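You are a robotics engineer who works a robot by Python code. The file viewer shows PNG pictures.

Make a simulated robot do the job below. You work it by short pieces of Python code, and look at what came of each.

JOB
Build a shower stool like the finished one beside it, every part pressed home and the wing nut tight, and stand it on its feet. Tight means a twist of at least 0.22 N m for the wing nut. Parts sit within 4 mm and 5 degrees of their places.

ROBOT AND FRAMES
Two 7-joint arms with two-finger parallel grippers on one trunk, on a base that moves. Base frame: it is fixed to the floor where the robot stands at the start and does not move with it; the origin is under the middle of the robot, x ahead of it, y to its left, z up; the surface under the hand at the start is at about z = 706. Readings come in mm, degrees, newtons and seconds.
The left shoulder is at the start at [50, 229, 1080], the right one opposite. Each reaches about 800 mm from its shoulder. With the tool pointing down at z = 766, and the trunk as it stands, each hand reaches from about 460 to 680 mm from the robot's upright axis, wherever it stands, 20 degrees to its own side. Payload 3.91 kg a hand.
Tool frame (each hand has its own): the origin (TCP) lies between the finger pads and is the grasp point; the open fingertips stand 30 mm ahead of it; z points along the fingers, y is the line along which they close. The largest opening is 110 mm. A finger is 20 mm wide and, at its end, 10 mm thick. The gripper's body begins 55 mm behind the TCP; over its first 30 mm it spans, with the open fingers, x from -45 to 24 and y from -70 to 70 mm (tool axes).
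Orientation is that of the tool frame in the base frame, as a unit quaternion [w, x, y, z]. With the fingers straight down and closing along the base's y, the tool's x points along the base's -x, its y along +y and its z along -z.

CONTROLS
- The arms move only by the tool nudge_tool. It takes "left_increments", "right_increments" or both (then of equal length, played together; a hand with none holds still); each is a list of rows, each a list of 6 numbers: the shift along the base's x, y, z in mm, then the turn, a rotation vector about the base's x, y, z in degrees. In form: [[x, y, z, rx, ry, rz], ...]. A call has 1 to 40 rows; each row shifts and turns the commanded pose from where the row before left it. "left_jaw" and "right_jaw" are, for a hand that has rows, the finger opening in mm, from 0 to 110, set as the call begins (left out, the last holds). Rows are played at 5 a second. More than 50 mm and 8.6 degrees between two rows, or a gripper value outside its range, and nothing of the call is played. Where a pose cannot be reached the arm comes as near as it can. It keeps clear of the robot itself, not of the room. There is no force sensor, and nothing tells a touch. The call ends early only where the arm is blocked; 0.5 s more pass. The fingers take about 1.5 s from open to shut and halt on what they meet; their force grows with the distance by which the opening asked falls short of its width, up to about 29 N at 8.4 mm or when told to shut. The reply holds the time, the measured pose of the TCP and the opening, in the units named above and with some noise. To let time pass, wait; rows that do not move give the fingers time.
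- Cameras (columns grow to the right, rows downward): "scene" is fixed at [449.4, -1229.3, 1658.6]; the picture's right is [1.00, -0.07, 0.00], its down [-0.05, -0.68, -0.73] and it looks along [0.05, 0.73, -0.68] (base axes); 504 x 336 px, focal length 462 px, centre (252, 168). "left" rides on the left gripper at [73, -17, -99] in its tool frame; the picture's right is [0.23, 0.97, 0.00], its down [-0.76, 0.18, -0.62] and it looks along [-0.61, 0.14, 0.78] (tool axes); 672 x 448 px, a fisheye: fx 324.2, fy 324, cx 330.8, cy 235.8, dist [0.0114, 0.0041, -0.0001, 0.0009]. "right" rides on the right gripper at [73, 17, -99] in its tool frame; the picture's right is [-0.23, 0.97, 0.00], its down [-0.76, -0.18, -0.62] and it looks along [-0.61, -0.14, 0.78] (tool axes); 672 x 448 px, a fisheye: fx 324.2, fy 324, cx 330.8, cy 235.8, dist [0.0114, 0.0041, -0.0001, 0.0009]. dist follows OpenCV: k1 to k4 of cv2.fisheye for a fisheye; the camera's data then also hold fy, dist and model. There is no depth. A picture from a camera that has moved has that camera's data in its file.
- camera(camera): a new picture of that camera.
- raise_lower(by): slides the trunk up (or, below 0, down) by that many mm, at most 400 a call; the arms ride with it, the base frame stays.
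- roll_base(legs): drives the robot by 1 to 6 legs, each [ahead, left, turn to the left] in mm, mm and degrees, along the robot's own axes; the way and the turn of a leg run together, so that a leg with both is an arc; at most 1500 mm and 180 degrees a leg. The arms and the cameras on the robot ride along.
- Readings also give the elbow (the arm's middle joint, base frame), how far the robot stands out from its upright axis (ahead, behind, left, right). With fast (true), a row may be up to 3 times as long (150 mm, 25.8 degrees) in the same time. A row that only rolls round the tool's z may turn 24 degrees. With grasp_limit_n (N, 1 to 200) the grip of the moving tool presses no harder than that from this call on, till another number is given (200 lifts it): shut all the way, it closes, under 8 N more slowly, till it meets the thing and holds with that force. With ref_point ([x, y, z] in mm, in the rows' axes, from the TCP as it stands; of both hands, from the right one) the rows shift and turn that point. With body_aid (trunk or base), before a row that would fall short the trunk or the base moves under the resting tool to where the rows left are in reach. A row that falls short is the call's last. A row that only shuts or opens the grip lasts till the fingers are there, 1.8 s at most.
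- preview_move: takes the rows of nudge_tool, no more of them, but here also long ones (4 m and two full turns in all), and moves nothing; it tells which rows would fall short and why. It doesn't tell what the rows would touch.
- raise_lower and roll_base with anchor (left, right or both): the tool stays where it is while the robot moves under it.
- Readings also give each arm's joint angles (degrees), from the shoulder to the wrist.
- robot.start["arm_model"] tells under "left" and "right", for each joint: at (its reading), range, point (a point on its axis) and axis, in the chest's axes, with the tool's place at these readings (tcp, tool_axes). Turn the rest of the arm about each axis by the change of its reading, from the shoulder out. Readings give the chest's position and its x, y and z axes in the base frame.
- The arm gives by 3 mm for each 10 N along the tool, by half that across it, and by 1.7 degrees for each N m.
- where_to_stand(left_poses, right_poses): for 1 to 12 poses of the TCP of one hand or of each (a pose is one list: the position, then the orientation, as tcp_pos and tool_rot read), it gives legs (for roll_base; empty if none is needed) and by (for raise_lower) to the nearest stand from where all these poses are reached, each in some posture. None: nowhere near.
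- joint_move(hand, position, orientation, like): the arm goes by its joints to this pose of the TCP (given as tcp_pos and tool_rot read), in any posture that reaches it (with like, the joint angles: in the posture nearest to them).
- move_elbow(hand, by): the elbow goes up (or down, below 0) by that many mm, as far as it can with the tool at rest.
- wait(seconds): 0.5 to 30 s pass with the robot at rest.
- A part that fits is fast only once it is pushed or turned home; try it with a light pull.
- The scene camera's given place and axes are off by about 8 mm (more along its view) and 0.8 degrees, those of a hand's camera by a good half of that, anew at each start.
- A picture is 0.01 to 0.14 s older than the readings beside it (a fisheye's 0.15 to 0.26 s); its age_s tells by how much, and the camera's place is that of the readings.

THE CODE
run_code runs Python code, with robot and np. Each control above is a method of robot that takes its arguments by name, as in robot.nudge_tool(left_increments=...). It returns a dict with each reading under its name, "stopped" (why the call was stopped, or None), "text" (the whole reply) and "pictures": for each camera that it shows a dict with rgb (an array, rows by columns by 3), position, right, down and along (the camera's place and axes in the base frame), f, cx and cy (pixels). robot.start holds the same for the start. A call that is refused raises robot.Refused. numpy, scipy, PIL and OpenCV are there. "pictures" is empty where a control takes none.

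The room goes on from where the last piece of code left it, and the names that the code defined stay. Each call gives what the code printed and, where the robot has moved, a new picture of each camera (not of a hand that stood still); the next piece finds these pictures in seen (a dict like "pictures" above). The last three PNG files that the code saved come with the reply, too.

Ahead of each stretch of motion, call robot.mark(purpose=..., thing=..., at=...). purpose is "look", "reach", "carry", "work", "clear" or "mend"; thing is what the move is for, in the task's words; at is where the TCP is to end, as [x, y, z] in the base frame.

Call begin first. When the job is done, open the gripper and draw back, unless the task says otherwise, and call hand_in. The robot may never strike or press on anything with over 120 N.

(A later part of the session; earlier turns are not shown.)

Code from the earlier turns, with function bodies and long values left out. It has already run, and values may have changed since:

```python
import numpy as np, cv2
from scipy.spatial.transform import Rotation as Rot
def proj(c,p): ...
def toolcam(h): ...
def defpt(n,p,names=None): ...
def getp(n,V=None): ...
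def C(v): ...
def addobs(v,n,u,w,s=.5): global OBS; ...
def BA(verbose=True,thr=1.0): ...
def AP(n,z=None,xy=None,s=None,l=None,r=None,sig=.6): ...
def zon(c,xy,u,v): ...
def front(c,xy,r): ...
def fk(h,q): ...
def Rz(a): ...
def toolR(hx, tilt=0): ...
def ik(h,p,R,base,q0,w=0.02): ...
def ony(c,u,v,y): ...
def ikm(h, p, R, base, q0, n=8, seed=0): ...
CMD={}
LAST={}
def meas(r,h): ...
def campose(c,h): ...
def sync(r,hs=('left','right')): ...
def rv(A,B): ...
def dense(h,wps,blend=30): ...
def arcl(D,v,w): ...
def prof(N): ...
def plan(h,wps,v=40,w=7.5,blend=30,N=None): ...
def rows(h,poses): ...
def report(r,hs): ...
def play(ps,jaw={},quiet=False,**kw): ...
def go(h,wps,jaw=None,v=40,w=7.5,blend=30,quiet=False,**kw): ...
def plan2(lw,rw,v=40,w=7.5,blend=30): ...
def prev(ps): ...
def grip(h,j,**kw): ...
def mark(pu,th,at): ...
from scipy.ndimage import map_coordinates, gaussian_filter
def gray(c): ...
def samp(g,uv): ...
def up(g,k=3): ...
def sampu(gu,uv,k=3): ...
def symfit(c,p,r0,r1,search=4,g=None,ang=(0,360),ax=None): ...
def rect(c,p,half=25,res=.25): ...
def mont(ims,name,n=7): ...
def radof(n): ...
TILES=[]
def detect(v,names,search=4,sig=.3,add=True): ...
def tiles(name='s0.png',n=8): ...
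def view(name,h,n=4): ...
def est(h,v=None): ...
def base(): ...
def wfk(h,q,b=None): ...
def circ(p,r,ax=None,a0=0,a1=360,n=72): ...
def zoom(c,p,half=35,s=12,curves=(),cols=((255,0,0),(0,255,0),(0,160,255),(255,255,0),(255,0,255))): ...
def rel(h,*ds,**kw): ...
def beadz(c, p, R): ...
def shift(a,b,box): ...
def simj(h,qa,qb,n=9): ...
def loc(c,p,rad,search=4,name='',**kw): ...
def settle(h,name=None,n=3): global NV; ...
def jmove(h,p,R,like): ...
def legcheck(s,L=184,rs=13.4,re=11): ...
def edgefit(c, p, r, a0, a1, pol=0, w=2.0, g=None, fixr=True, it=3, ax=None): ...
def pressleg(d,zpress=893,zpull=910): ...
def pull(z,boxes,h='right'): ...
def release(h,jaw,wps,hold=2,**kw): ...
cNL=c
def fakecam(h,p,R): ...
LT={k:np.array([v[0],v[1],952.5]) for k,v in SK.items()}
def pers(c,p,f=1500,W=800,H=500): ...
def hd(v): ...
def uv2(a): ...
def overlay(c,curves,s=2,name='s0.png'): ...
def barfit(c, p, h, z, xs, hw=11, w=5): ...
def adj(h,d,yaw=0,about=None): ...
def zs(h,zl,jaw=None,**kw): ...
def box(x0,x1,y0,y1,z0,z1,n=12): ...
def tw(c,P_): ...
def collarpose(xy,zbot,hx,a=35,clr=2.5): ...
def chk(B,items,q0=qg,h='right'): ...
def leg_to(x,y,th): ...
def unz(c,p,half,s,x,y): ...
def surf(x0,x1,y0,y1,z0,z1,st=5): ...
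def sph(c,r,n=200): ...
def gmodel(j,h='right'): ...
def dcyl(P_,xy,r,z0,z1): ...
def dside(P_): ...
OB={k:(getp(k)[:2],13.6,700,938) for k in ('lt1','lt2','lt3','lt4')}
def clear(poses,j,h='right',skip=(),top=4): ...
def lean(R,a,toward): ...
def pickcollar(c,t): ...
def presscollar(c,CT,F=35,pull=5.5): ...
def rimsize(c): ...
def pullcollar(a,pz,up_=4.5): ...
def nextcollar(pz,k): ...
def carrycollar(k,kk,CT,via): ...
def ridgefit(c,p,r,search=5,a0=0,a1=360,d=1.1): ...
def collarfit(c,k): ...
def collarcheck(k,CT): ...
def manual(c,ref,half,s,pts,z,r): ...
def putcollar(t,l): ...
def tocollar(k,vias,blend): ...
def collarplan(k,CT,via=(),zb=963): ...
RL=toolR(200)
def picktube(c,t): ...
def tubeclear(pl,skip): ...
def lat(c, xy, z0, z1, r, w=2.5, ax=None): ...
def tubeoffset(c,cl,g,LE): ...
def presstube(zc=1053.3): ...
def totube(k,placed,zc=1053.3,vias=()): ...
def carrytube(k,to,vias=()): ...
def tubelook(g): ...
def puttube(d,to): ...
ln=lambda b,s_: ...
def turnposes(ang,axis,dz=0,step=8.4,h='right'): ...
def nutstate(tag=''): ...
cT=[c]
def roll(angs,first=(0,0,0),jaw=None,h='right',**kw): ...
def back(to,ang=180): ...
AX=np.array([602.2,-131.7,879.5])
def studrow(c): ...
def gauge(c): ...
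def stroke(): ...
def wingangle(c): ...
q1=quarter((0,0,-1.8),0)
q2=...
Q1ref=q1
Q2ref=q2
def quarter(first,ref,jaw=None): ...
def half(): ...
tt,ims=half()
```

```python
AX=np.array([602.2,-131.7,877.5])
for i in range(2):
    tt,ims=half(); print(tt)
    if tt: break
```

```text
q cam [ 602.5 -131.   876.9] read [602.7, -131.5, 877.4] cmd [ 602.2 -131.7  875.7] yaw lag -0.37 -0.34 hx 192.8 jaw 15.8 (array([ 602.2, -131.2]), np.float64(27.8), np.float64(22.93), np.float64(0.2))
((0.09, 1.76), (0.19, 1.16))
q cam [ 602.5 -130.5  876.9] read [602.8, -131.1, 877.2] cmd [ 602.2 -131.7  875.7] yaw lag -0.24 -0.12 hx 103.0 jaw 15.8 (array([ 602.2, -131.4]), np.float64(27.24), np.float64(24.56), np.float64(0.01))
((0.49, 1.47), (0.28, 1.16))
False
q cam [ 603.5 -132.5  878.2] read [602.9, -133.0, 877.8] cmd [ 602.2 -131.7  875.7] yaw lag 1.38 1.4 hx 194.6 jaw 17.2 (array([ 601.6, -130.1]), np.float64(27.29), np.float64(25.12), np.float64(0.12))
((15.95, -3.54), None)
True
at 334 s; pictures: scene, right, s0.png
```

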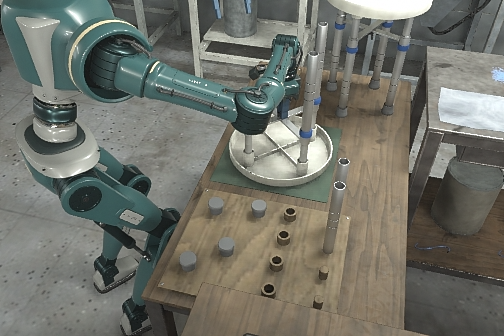

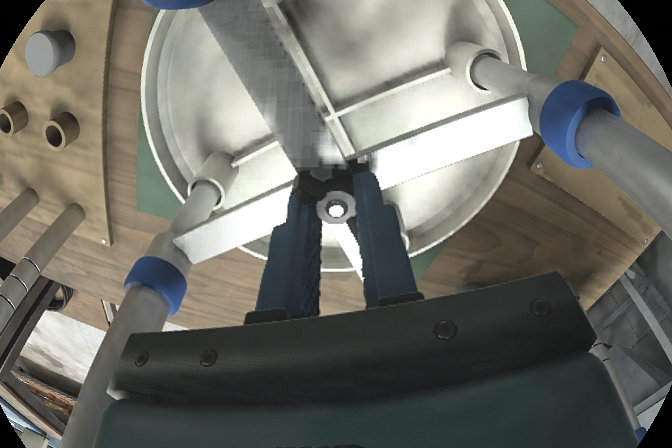

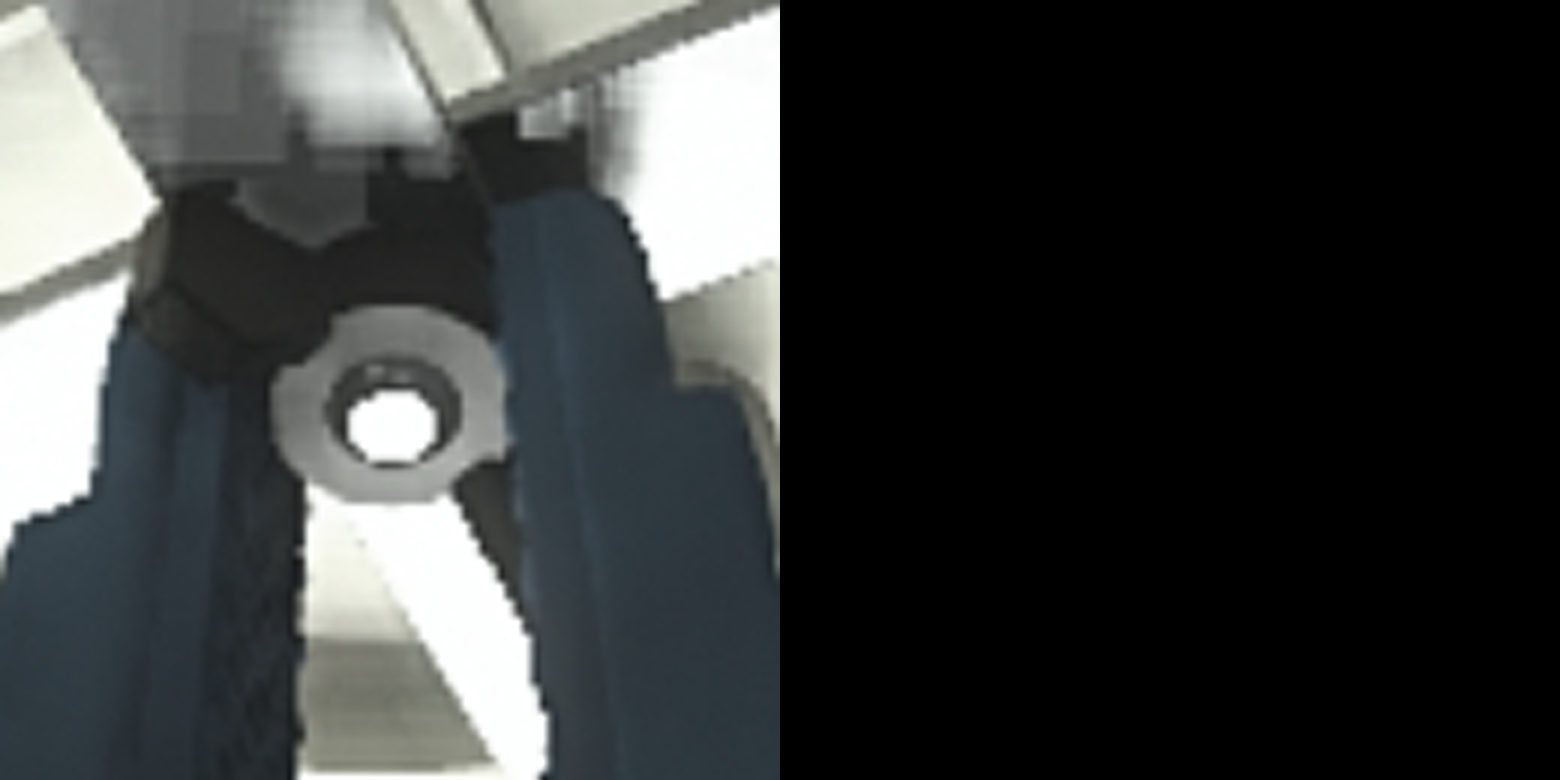

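```python
mark('clear','wing nut',[602,-132,1012])
r=grip('right',52); cNT=nutstate('released')
r=robot.raise_lower(by=134); LAST.update(r)
cl=settle('left'); cr=settle('right')
for h,c in (('left',cl),('right',cr)): CMD[h]=((c['tp']+np.array(LAST[h+'_tcp_pos']))/2,c['tR'])
print(CMD['right'][0],LAST['trunk travel left (down, up)'])
mont([zoom(cNT,[602.5,-132,855],60,6),zoom(cr,[602.5,-132,855],30,12)],'s0.png',2)
u=getp('lt2'); p=CMD['right'][0]
pl=plan('right',[((545,-170,1020),toolR(200)),((545,-330,1020),RL),(u[0],u[1],1020),(u[0],u[1],990)],v=44,blend=[45,80,25])
print(len(pl),robot.preview_move(right_increments=rows('right',pl))['text'],clear(pl,50))
```

```text
right tcp [ 604.5 -131.9  876.3] err [ 2.3 -0.2  0.6] rot [-0.2 -0.  -0.2] jaw 52.1 q [ 66  50 -71  92  75 -91  60] elb [ 495 -411 1067]
released cam [ 601.3 -132.   876.4] read [604.5, -131.8, 876.4] cmd [ 602.2 -131.7  875.7] yaw lag -0.11 -0.22 hx 193.1 jaw 52.1 (array([ 602.9, -132.6]), np.float64(27.22), np.float64(22.21), np.float64(0.09))
[ 602.5 -131.5 1009.5] [-499.0, 4.0]
13 every row is in reach [('finger-lt2', 24.8), ('body-FR', 37.6), ('finger-NR', 41.9), ('finger-lt1', 42.9)]
at 339 s; pictures: scene, right, left, s0.png
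```

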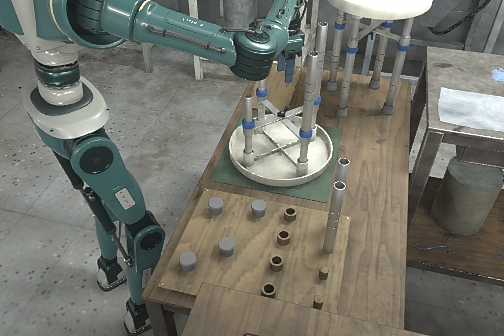

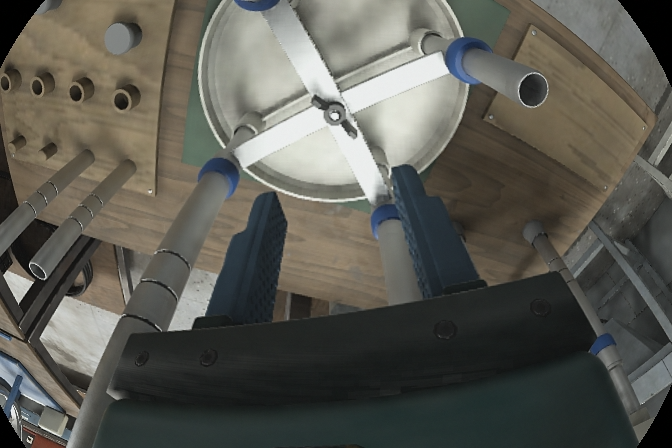

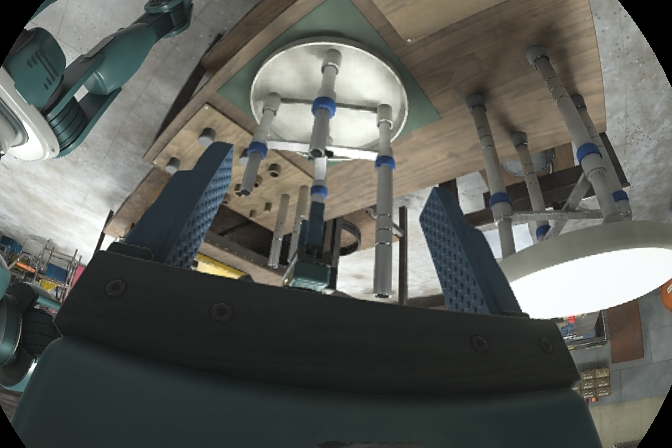

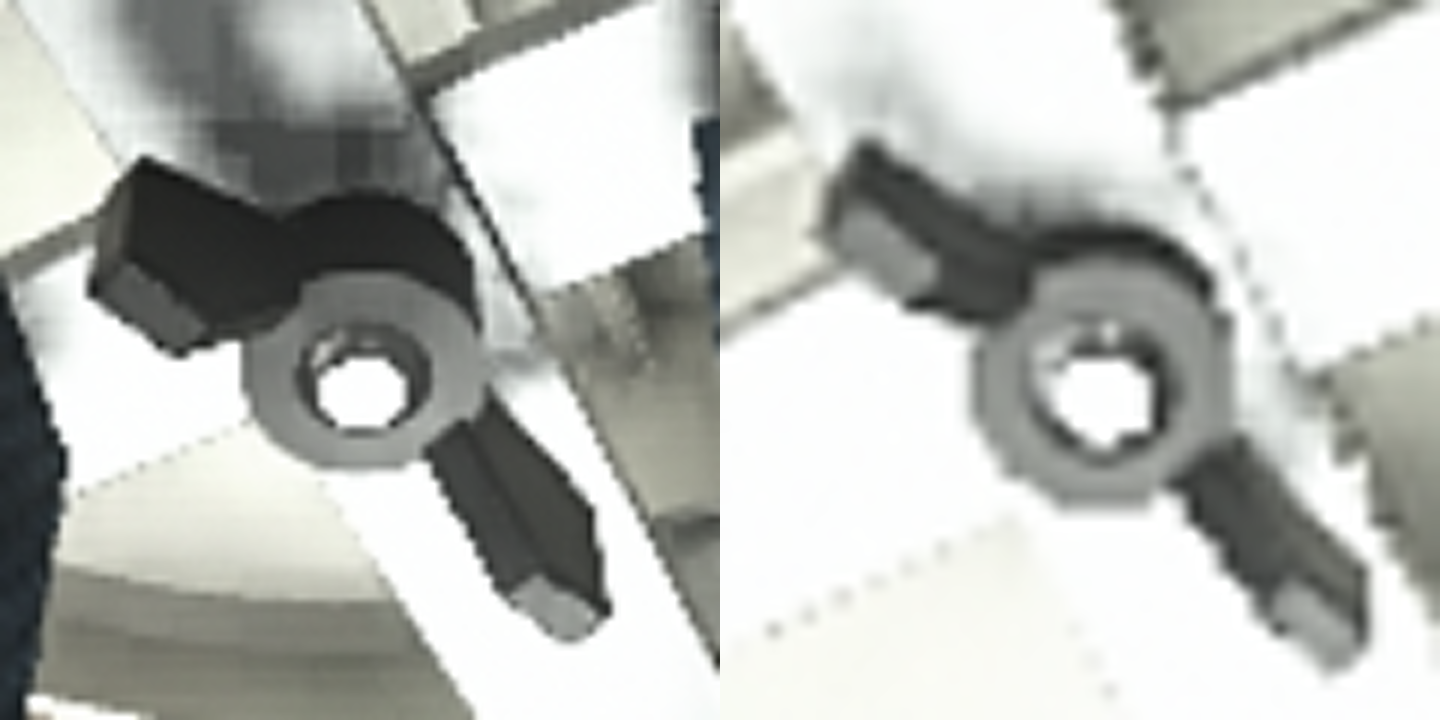

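```python
LT['NL']=loc(cr,LT['NL'],(7,13),5,name='NL'); TILES.clear()
mark('reach','lower leg',[u[0],u[1],890]); r=play({'right':pl},{'right':50})
c=settle('right'); t=loc(c,u,(9,15),6,name='l2'); TILES.clear()
if np.linalg.norm(t-u)<4:
    cg=picktube(c,t); print(cg['tp']); c,cl=carrytube('lt2','NL',[(590,-430,1175),(565,-200,1175)])
```

```text
NL [550.5 -28.9 952.5] d [0.4 0.9 0. ] (np.float64(8.8), np.float64(10.0)) 1132
right tcp [ 683.9 -523.7  989.9] err [ 0.1  0.8 -0.1] rot [ 0.2  0.3 -0.2] jaw 50.4 q [ 52  88 -69  69  96 -74  -6] elb [ 403 -578 1266]
l2 [ 683.5 -524.1  937.6] d [-0.3  0.5  0. ] (np.float64(11.6), np.float64(12.8)) 1587
right tcp [ 683.  -526.5  890.3] err [-0.5 -1.7  0.3] rot [ 0.2  0.3 -0.3] jaw 50.4 q [ 45  79 -76  58 100 -60 -10] elb [ 425 -551 1226]
right tcp [ 682.9 -526.5  890.6] err [-0.6 -1.7  0.6] rot [0.3 0.3 0. ] jaw 26.7 q [ 44  79 -76  58 100 -60 -11] elb [ 425 -551 1226]
[ 682.2 -525.1  890.4]
19 every row is in reach [('NL', 21.0), ('lt1', 47.3), ('NR', 55.7)] [('body-lt1', 25.7), ('finger-lt1', 40.5), ('finger-FR', 71.4), ('flange-lt1', 73.2)]
right tcp [ 550.5  -29.3 1159.6] err [ 0.  -0.4  1.6] rot [ 0.3  0.3 -0.1] jaw 26.7 q [  90   35  -78   88   90 -102   67] elb [ 516 -323 1288]
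[548.3 -24.7 978.4] [550.5 -28.9 952.5] [0.3 0.4 0.1]
n [-12.  99.] end dev -0.18 -0.27 leg dev 1.7 0.05 -> move -2.51
n [92. 39.] end dev 1.22 -0.27 leg dev 0.52 0.22 -> move -0.3
[ 0.7 -2.4]
at 350 s; pictures: scene, right, left, s0.png, s1.png
```

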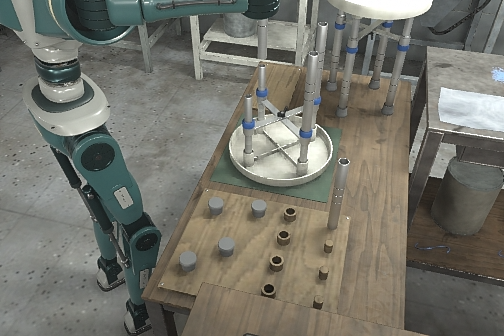

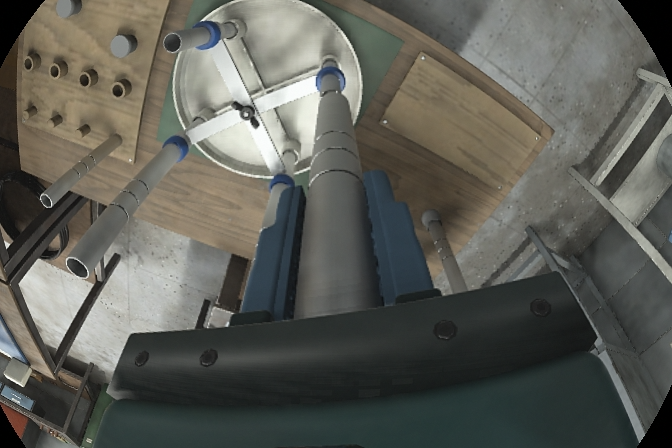

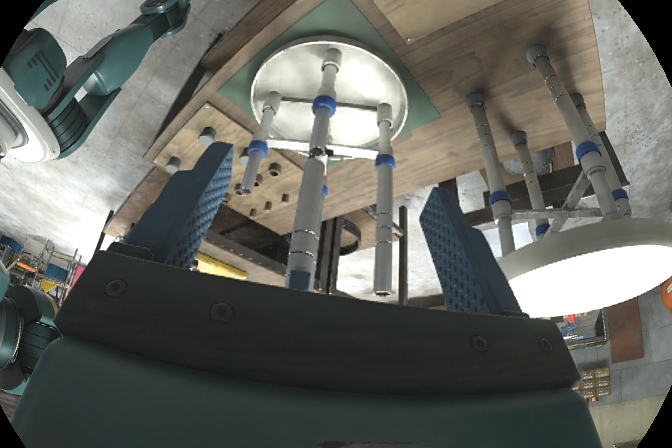

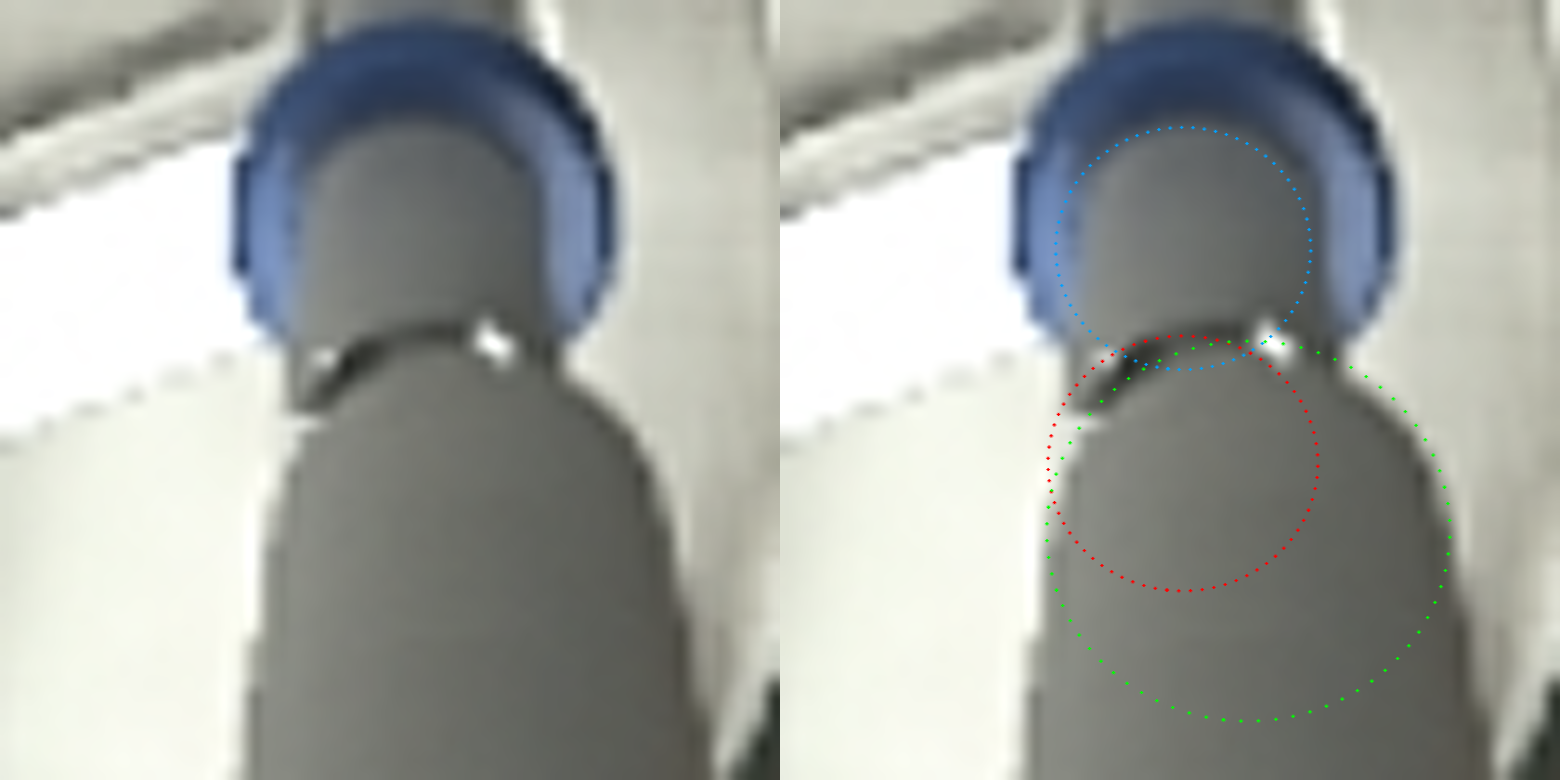

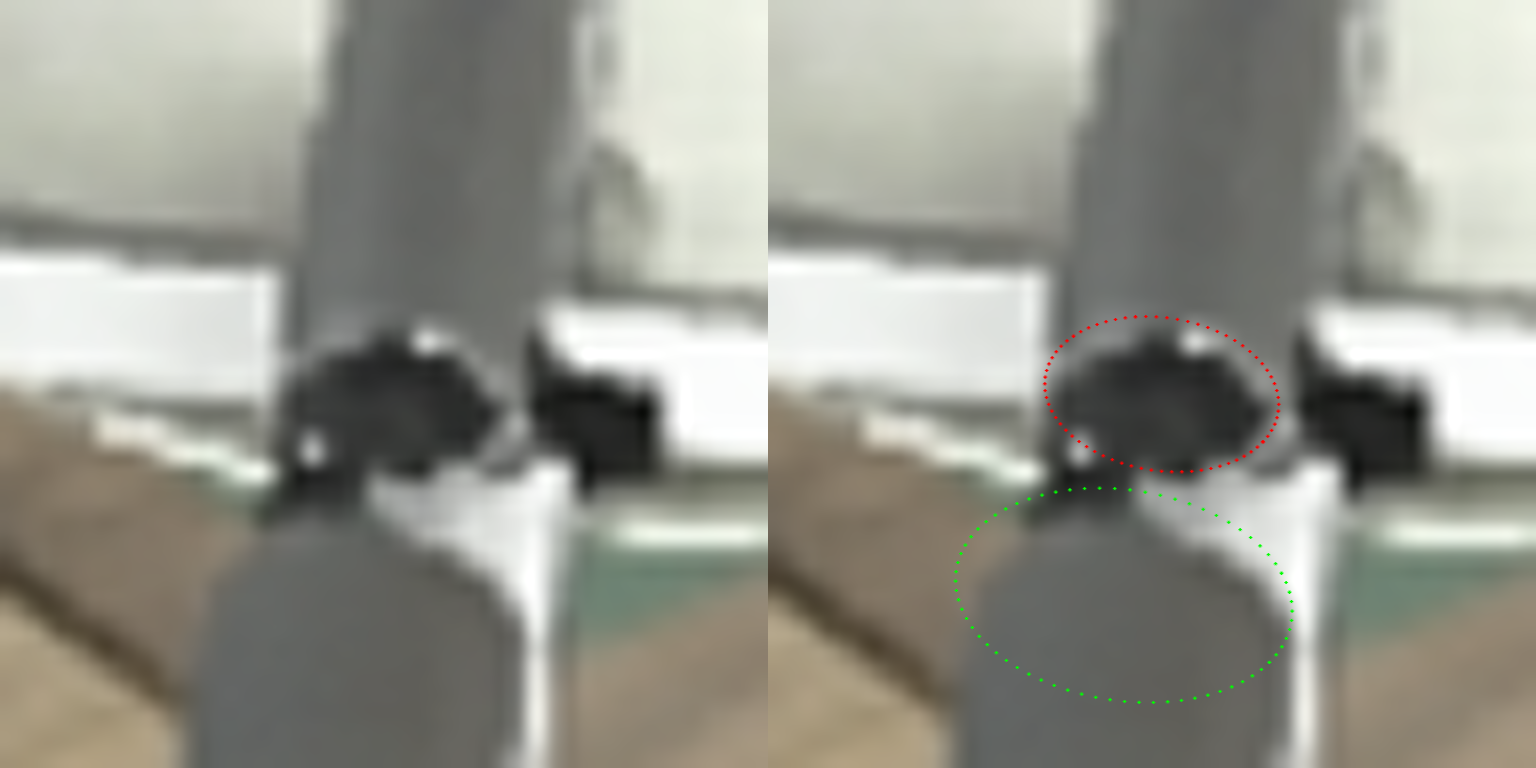

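```python
LE=183.5
def presstube(zc=1054.3):
    r=zs('right',[1112,1097,1080,1066,1057,zc-2,zc-7,zc-10.5,zc-12]); a=settle('right')
    print('z',a['tp'][2])
    if a['tp'][2]>zc+3: return a,None
    r=zs('right',[zc-5,zc+1,zc+5]); b=settle('right')
    print('z',a['tp'][2].round(1),b['tp'][2].round(1),'collar',shift(a,b,(312,72,356,104)),'grooves',shift(a,b,(305,125,365,185)))
    mont([zoom(k,k['tp']+k['tR'][:,2]*183,30,13) for k in (a,b)],'s0.png',2); return a,b
a,b=puttube((.55,-2.45),'NL')
```

```text
right tcp [ 552.7  -32.5 1122.2] err [ 1.7 -1.2  2.2] rot [0.5 0.4 0.3] jaw 26.7 q [ 86  37 -79  90  87 -98  66] elb [ 511 -329 1270]
right tcp [ 550.7  -30.5 1054.1] err [-0.3  0.8 11.8] rot [ 0.2 -0.1 -0.4] jaw 26.7 q [ 79  36 -81  88  81 -92  66] elb [ 510 -324 1238]
z 1053.4843878676684
right tcp [ 550.7  -33.2 1056.2] err [-0.3 -1.9 -3.1] rot [ 0.3  0.2 -0.2] jaw 26.7 q [ 79  37 -81  90  81 -92  67] elb [ 511 -331 1238]
z 1053.5 1057.5 collar (0.3, -0.03) grooves (0.15, 0.23)
at 357 s; pictures: scene, right, s0.png
```

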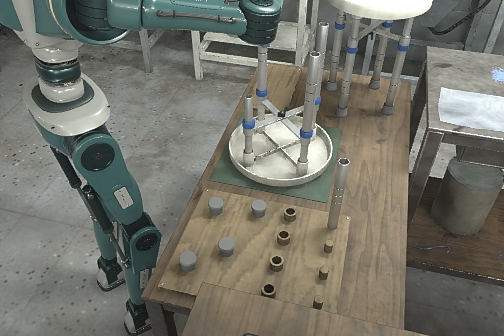

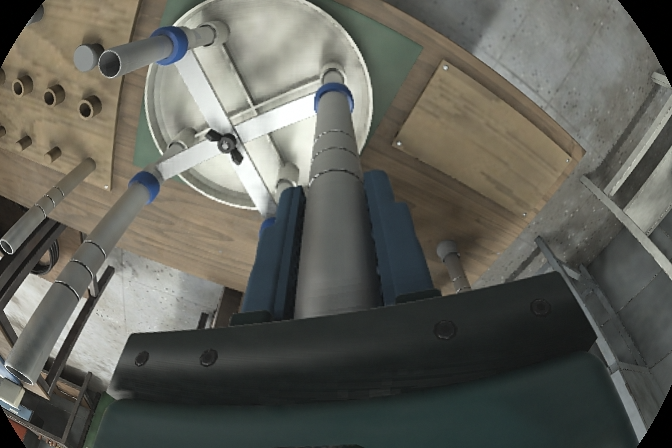

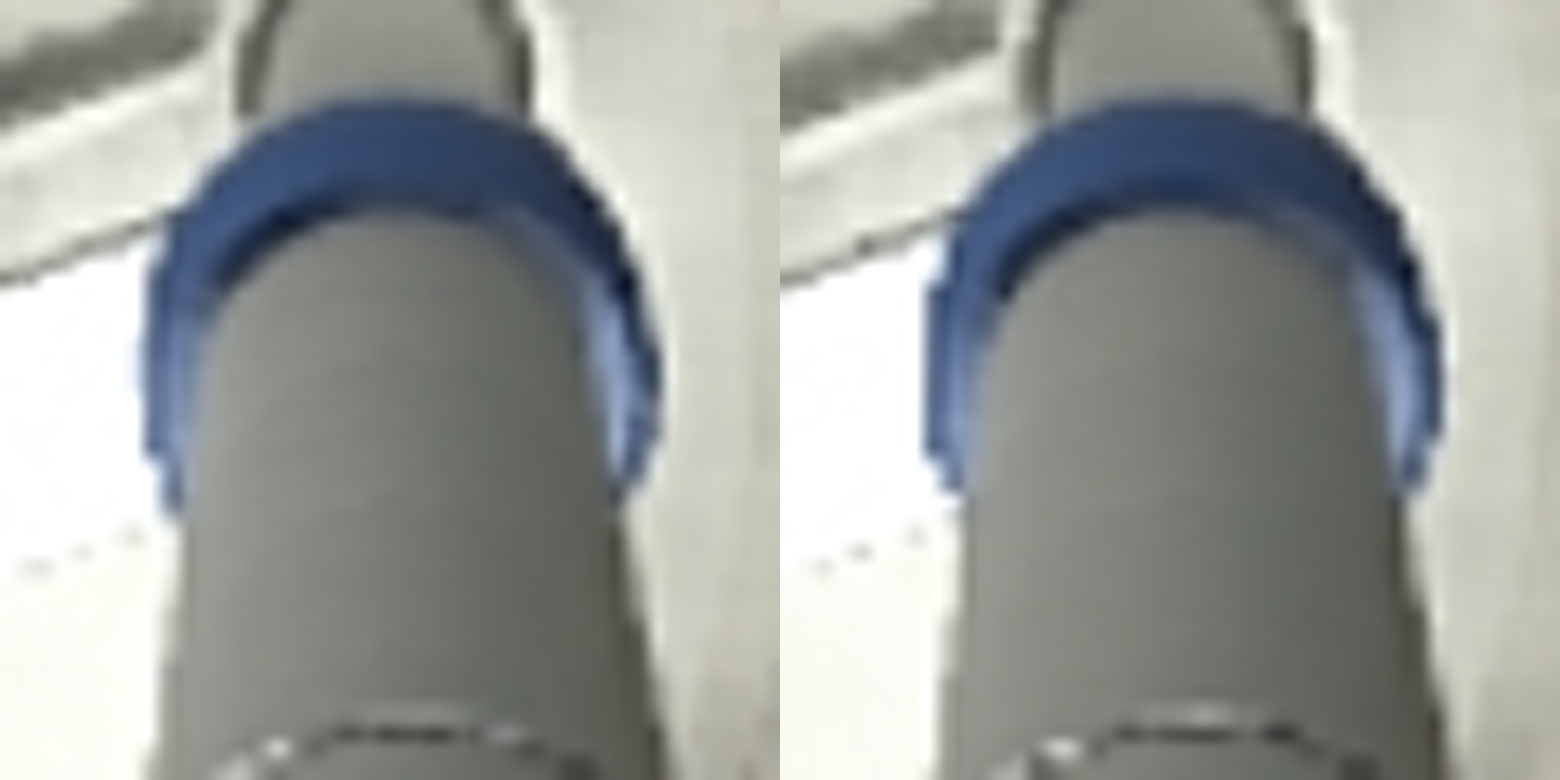

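```python
LT['NR']=loc(a,LT['NR'],(7,13),5,name='NR'); TILES.clear()
def totube(k,placed,zc=1053.3,vias=()):
    r=zs('right',[zc+1.5,zc-1.5],quiet=True); OB[placed]=(LT[placed][:2],13.6,700,1103)
    p,R=CMD['right']; CMD['right']=(p,Rot.from_rotvec(np.radians([.25,.3,0])).as_matrix()@R); u=getp(k)
    pl=[CMD['right']]*2+plan('right',[(p[0],p[1],1170)]+[(v,RL) for v in vias]+[(u[0],u[1],1030),(u[0],u[1],990)],v=46,blend=[22]+[60]*len(vias)+[25])
    tx=robot.preview_move(right_increments=rows('right',pl))['text']; cl_=clear(pl[3:],50); print(len(pl),tx,cl_)
    if tx.startswith('every') and cl_[0][1]>5:
        mark('reach','lower leg',[u[0],u[1],890]); r=play({'right':pl},{'right':50})
        c=settle('right'); t=loc(c,u,(9,15),6,name=k); TILES.clear(); return c,t
    return None,None
c,t=totube('lt1','NL',zc=1054,vias=[(660,-350,1175)])
if c is not None and np.linalg.norm(t-getp('lt1'))<4:
    cg=picktube(c,t); print(cg['tp']); c,cl=carrytube('lt1','NR',[(600,-390,1175)])
```

```text
NR [ 500.4 -186.2  952.5] d [1.1 0.9 0. ] (np.float64(8.8), np.float64(10.0)) 659
19 every row is in reach [('finger-NL', 8.9), ('finger-lt1', 24.8), ('finger-FR', 40.8), ('body-NL', 52.0)]
right tcp [ 712.  -448.   990.8] err [ 2.2 -1.3  0.8] rot [ 0.1 -0.1 -0.2] jaw 50.6 q [ 69  79 -85  67  92 -75   3] elb [ 434 -538 1260]
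lt1 [ 709.8 -445.9  937.6] d [0.  0.8 0. ] (np.float64(11.2), np.float64(12.8)) 1614
right tcp [ 708.9 -447.2  890.3] err [ 1.4 -2.5  0.3] rot [ 0.1 -0.1 -0.2] jaw 50.6 q [ 58  71 -86  57  96 -62  -1] elb [ 452 -513 1219]
right tcp [ 709.  -447.1  890.6] err [ 1.5 -2.4  0.6] rot [ 0.1 -0.1 -0.2] jaw 26.4 q [ 58  71 -86  57  96 -62  -1] elb [ 452 -513 1219]
[ 708.6 -446.1  889.3]
15 every row is in reach [('NR', 21.0), ('cuput1', 82.1), ('FR', 90.9)] [('body-FR', 101.5), ('finger-FR', 101.6), ('finger-NL', 129.3), ('flange-FR', 140.4)]
right tcp [ 500.9 -185.7 1158.6] err [0.5 0.5 0.6] rot [ 0.1 -0.1 -0.2] jaw 26.4 q [  85   65  -71  120   95 -103   70] elb [ 480 -477 1277]
[ 500.3 -186.9  975.8] [ 500.4 -186.2  952.5] [ 0.1 -0.1 -0.3]
n [-16.  99.] end dev -0.28 -0.32 leg dev -1.25 -0.2 -> move -0.26
n [99. 17.] end dev 1.32 0.47 leg dev -0.38 -0.02 -> move -1.46
[-1.4 -0.5]
at 370 s; pictures: scene, right, s0.png, s1.png
```

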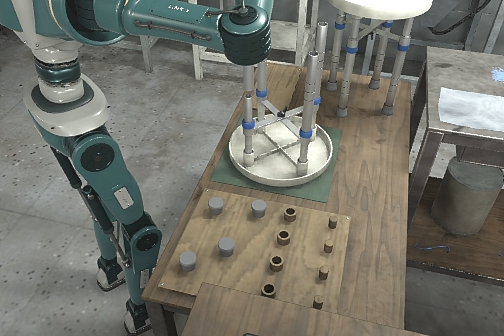

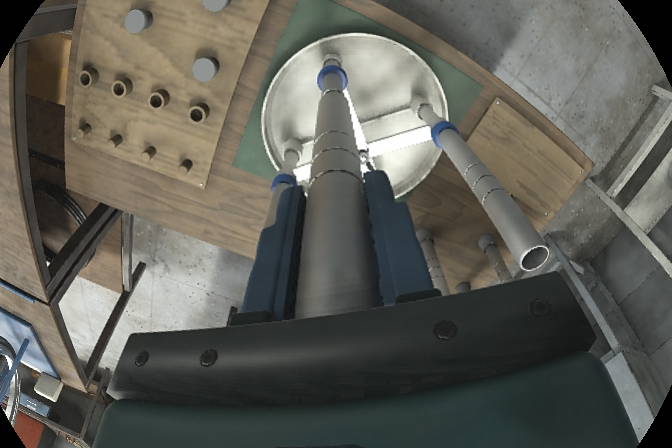

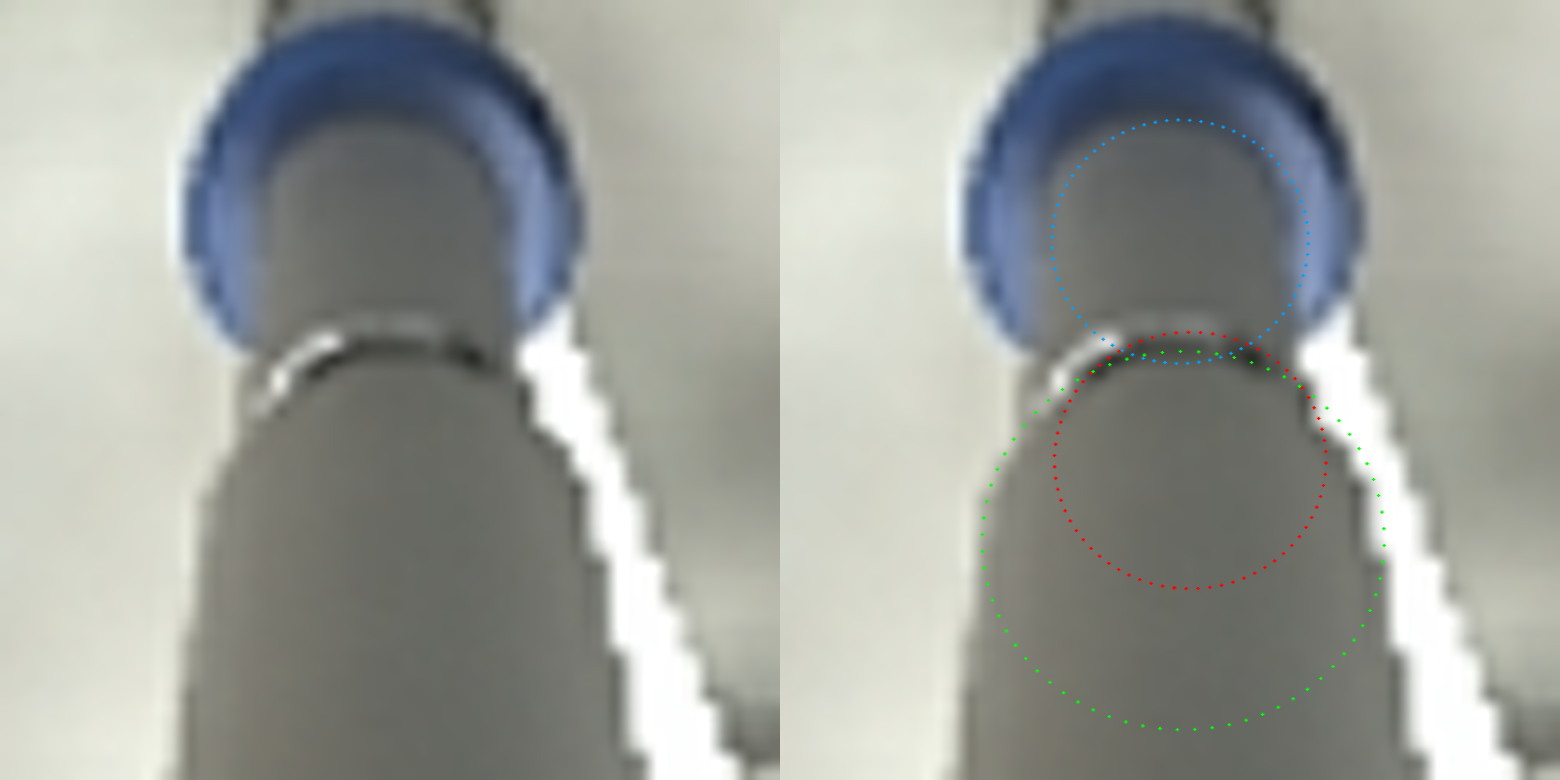

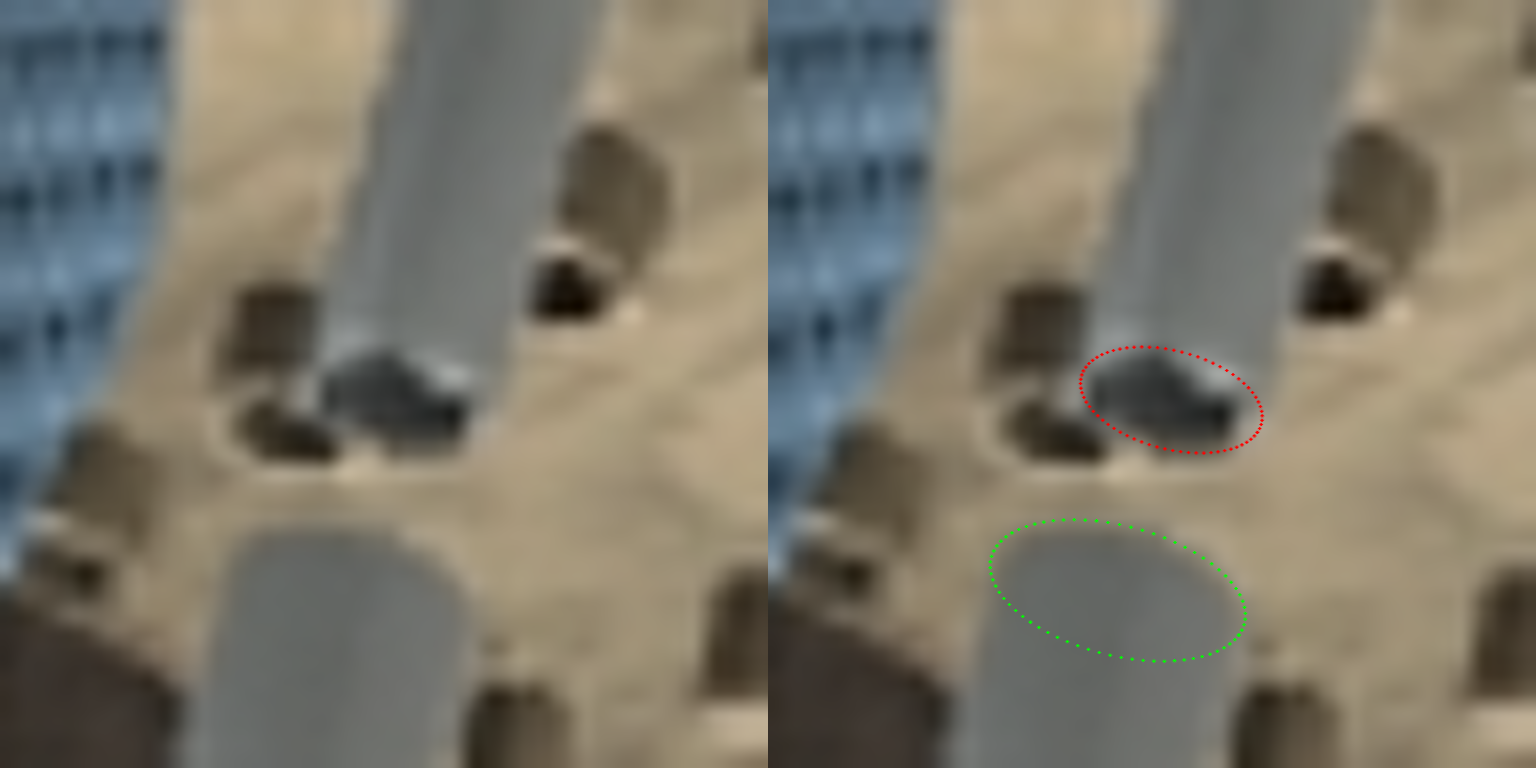

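```python
a,b=puttube((-1.15,-.45),'NR')
```

```text
right tcp [ 499.5 -187.2 1120.5] err [ 0.2 -0.6  0.5] rot [ 0.1 -0.1 -0.2] jaw 26.4 q [ 80  66 -73 122  91 -98  70] elb [ 476 -482 1265]
right tcp [ 499.6 -186.1 1054.4] err [ 0.3  0.5 12.1] rot [ 0.1 -0.3 -0.2] jaw 26.4 q [ 72  66 -77 121  82 -90  69] elb [ 475 -485 1245]
z 1054.8049736716732
right tcp [ 501.8 -187.9 1055.5] err [ 2.5 -1.3 -3.8] rot [ 0.1  0.  -0.1] jaw 26.4 q [ 73  67 -78 122  82 -90  69] elb [ 476 -486 1247]
z 1054.8 1055.8 collar (0.06, -0.0) grooves (0.01, -0.01)
at 375 s; pictures: scene, right, s0.png
```

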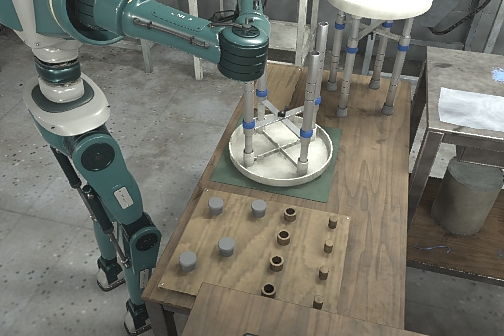

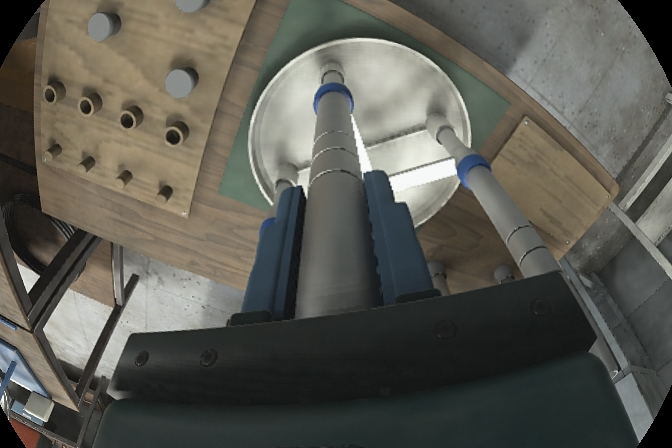

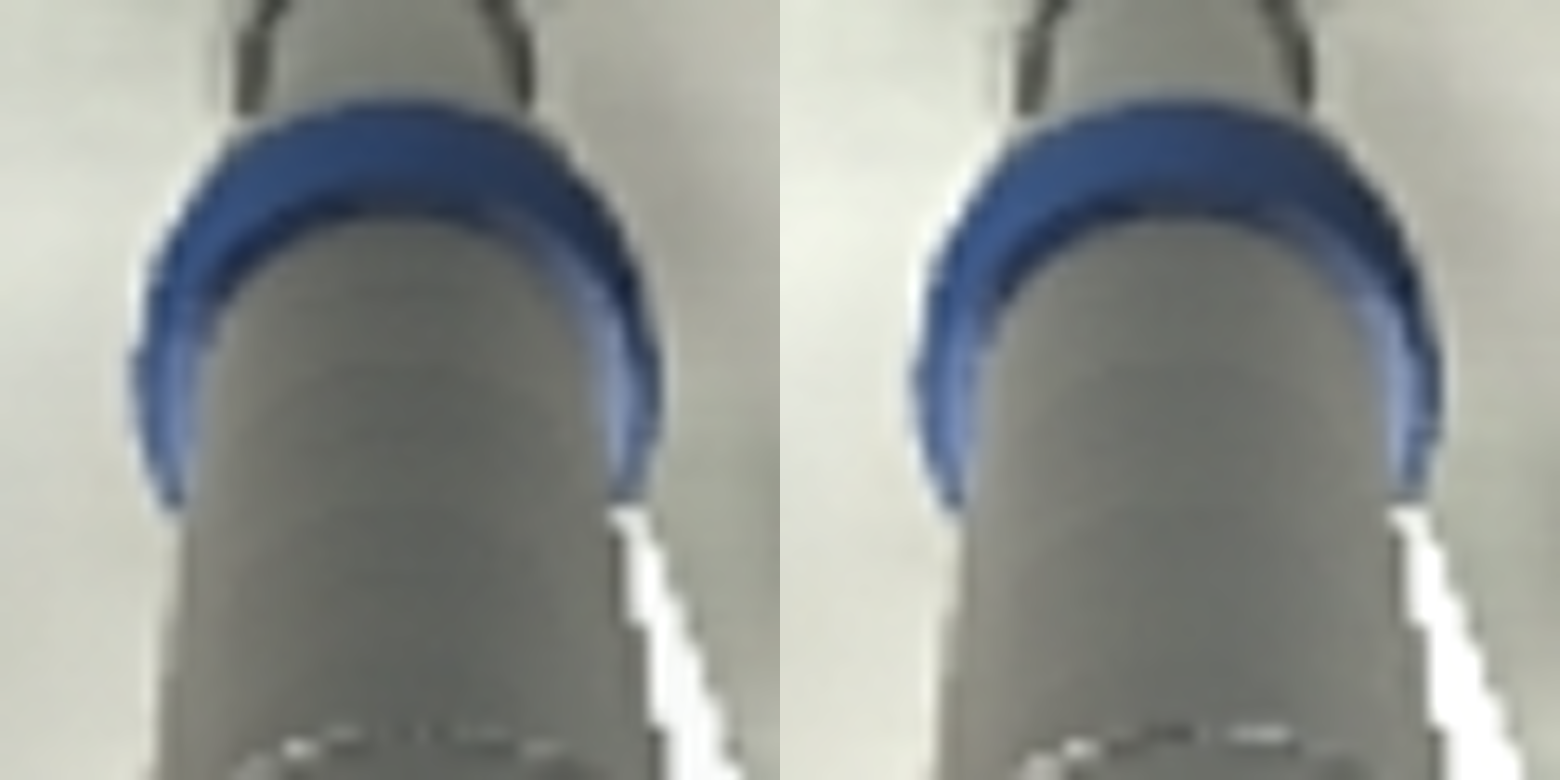

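```python
r=zs('right',[1055.5,1052.8],quiet=True); OB['NR']=(LT['NR'][:2],13.6,700,1103); p=CMD['right'][0]
mark('clear','lower leg',[p[0],p[1],1175])
r=release('right',56,[(p[0],p[1],1175)],v=42)
c=settle('right'); cTop=c
FT={k:np.array([v[0],v[1],1102.6]) for k,v in LT.items()}
for k in FT: print(proj(c,FT[k])); FT[k]=loc(c,FT[k],(9,15),5,name=k)
tiles()
mont([pers(C('R11'),getp('f2')-[0,0,18],2000,500,500),pers(cNL,getp('f2')-[0,0,18],3500,500,500),pers(C('L0'),getp('f2')-[0,0,18],3500,500,500)],'s1.png',3)
```

```text
right tcp [ 502.  -187.4 1176.2] err [ 2.7 -0.8  1.2] rot [ 0.  -0.1 -0.1] jaw 56.3 q [  85   64  -68  120   97 -106   70] elb [ 484 -475 1281]
[256.5 318.8]
FR [ 652.9 -235.6 1102.6] d [-3.4  2.1  0. ] (np.float64(9.6), np.float64(11.6)) 61
[411.8 356.9]
FL [ 707.1  -75.6 1102.6] d [0.1 4.9 0. ] (np.float64(11.2), np.float64(9.2)) 0
[527.  248.3]
NL [ 546.6  -33.  1102.6] d [-3.9 -4.1  0. ] (np.float64(11.2), np.float64(12.8)) 940
[338.  159.8]
NR [ 498.5 -188.4 1102.6] d [-1.9 -2.2  0. ] (np.float64(11.2), np.float64(12.8)) 1202
at 379 s; pictures: scene, right, s0.png, s1.png
```

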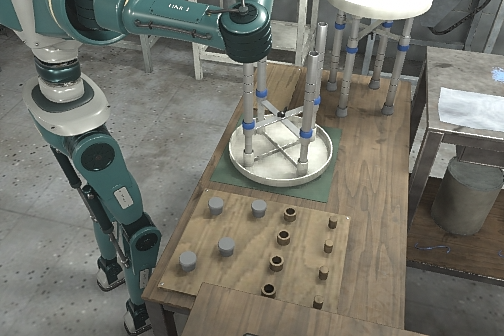

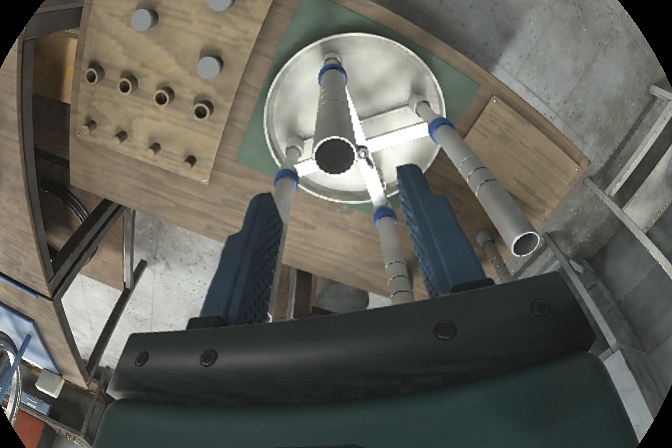

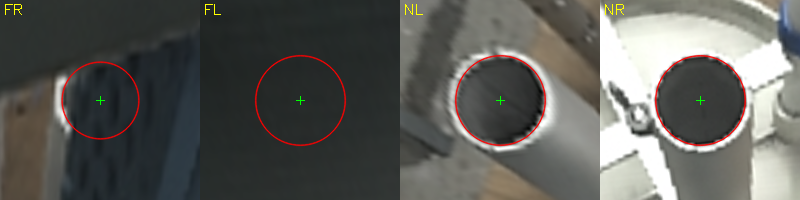

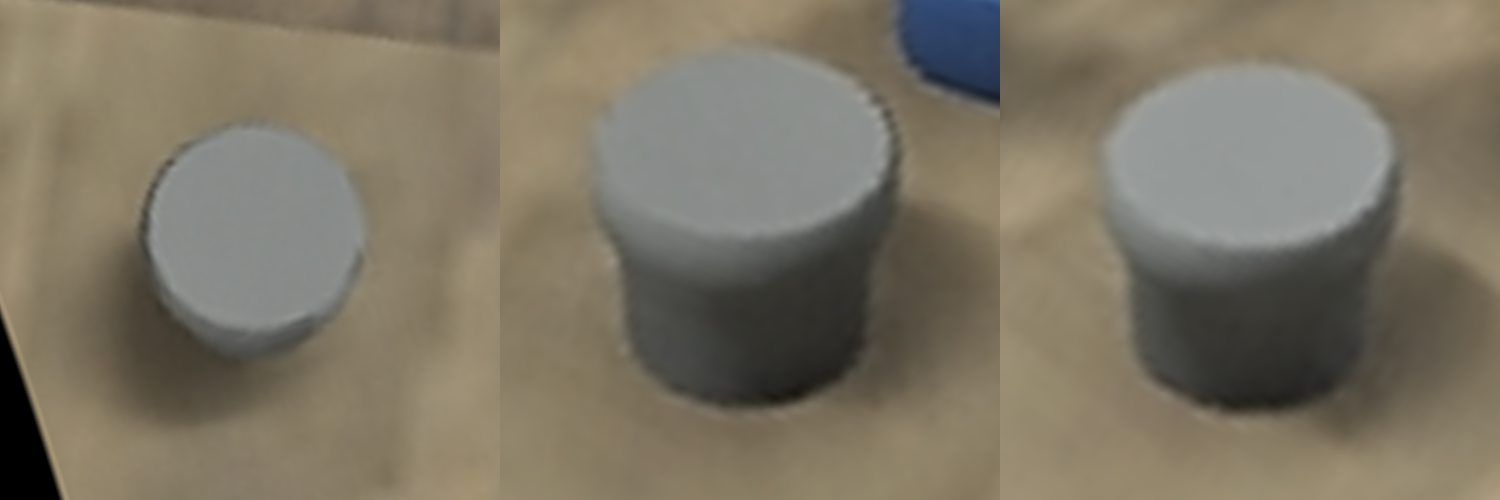

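```python
FT={k:np.array([v[0]-.8,v[1]-1.2,1102.]) for k,v in LT.items()}
def tofoot(k,first,vias,blend,jaw=58,hold=0):
    u=getp(k)
    pl=[CMD['right']]*hold+plan('right',list(first)+list(vias)+[(u[0],u[1],880),(u[0],u[1],795)],v=46,blend=list(blend)+[45])
    tx=robot.preview_move(right_increments=rows('right',pl))['text']; cl_=clear(pl[hold+1:],jaw); print(len(pl),tx,cl_)
    if tx.startswith('every') and cl_[0][1]>5:
        mark('reach','foot',[u[0],u[1],752]); r=play({'right':pl},{'right':jaw})
        c=settle('right'); t=loc(c,u,(16,23),6,name=k); tiles(); return c,t
    return None,None
c,t=tofoot('f2',[],[(512,-370,1170)],[90])
```

```text
14 every row is in reach [('finger-f2', 24.5), ('finger-NR', 40.7), ('finger-cuput1', 55.8), ('finger-cuput2', 64.5)]
right tcp [ 518.8 -390.5  796.5] err [1.2 0.1 1.5] rot [-0.2 -0.3 -0.1] jaw 57.4 q [  49   78 -103   97   68  -39   45] elb [ 423 -548 1223]
f2 [ 518.1 -390.1  741.5] d [0.5 0.5 0. ] (np.float64(18.2), np.float64(19.8)) 78
at 384 s; pictures: scene, right, s0.png
```

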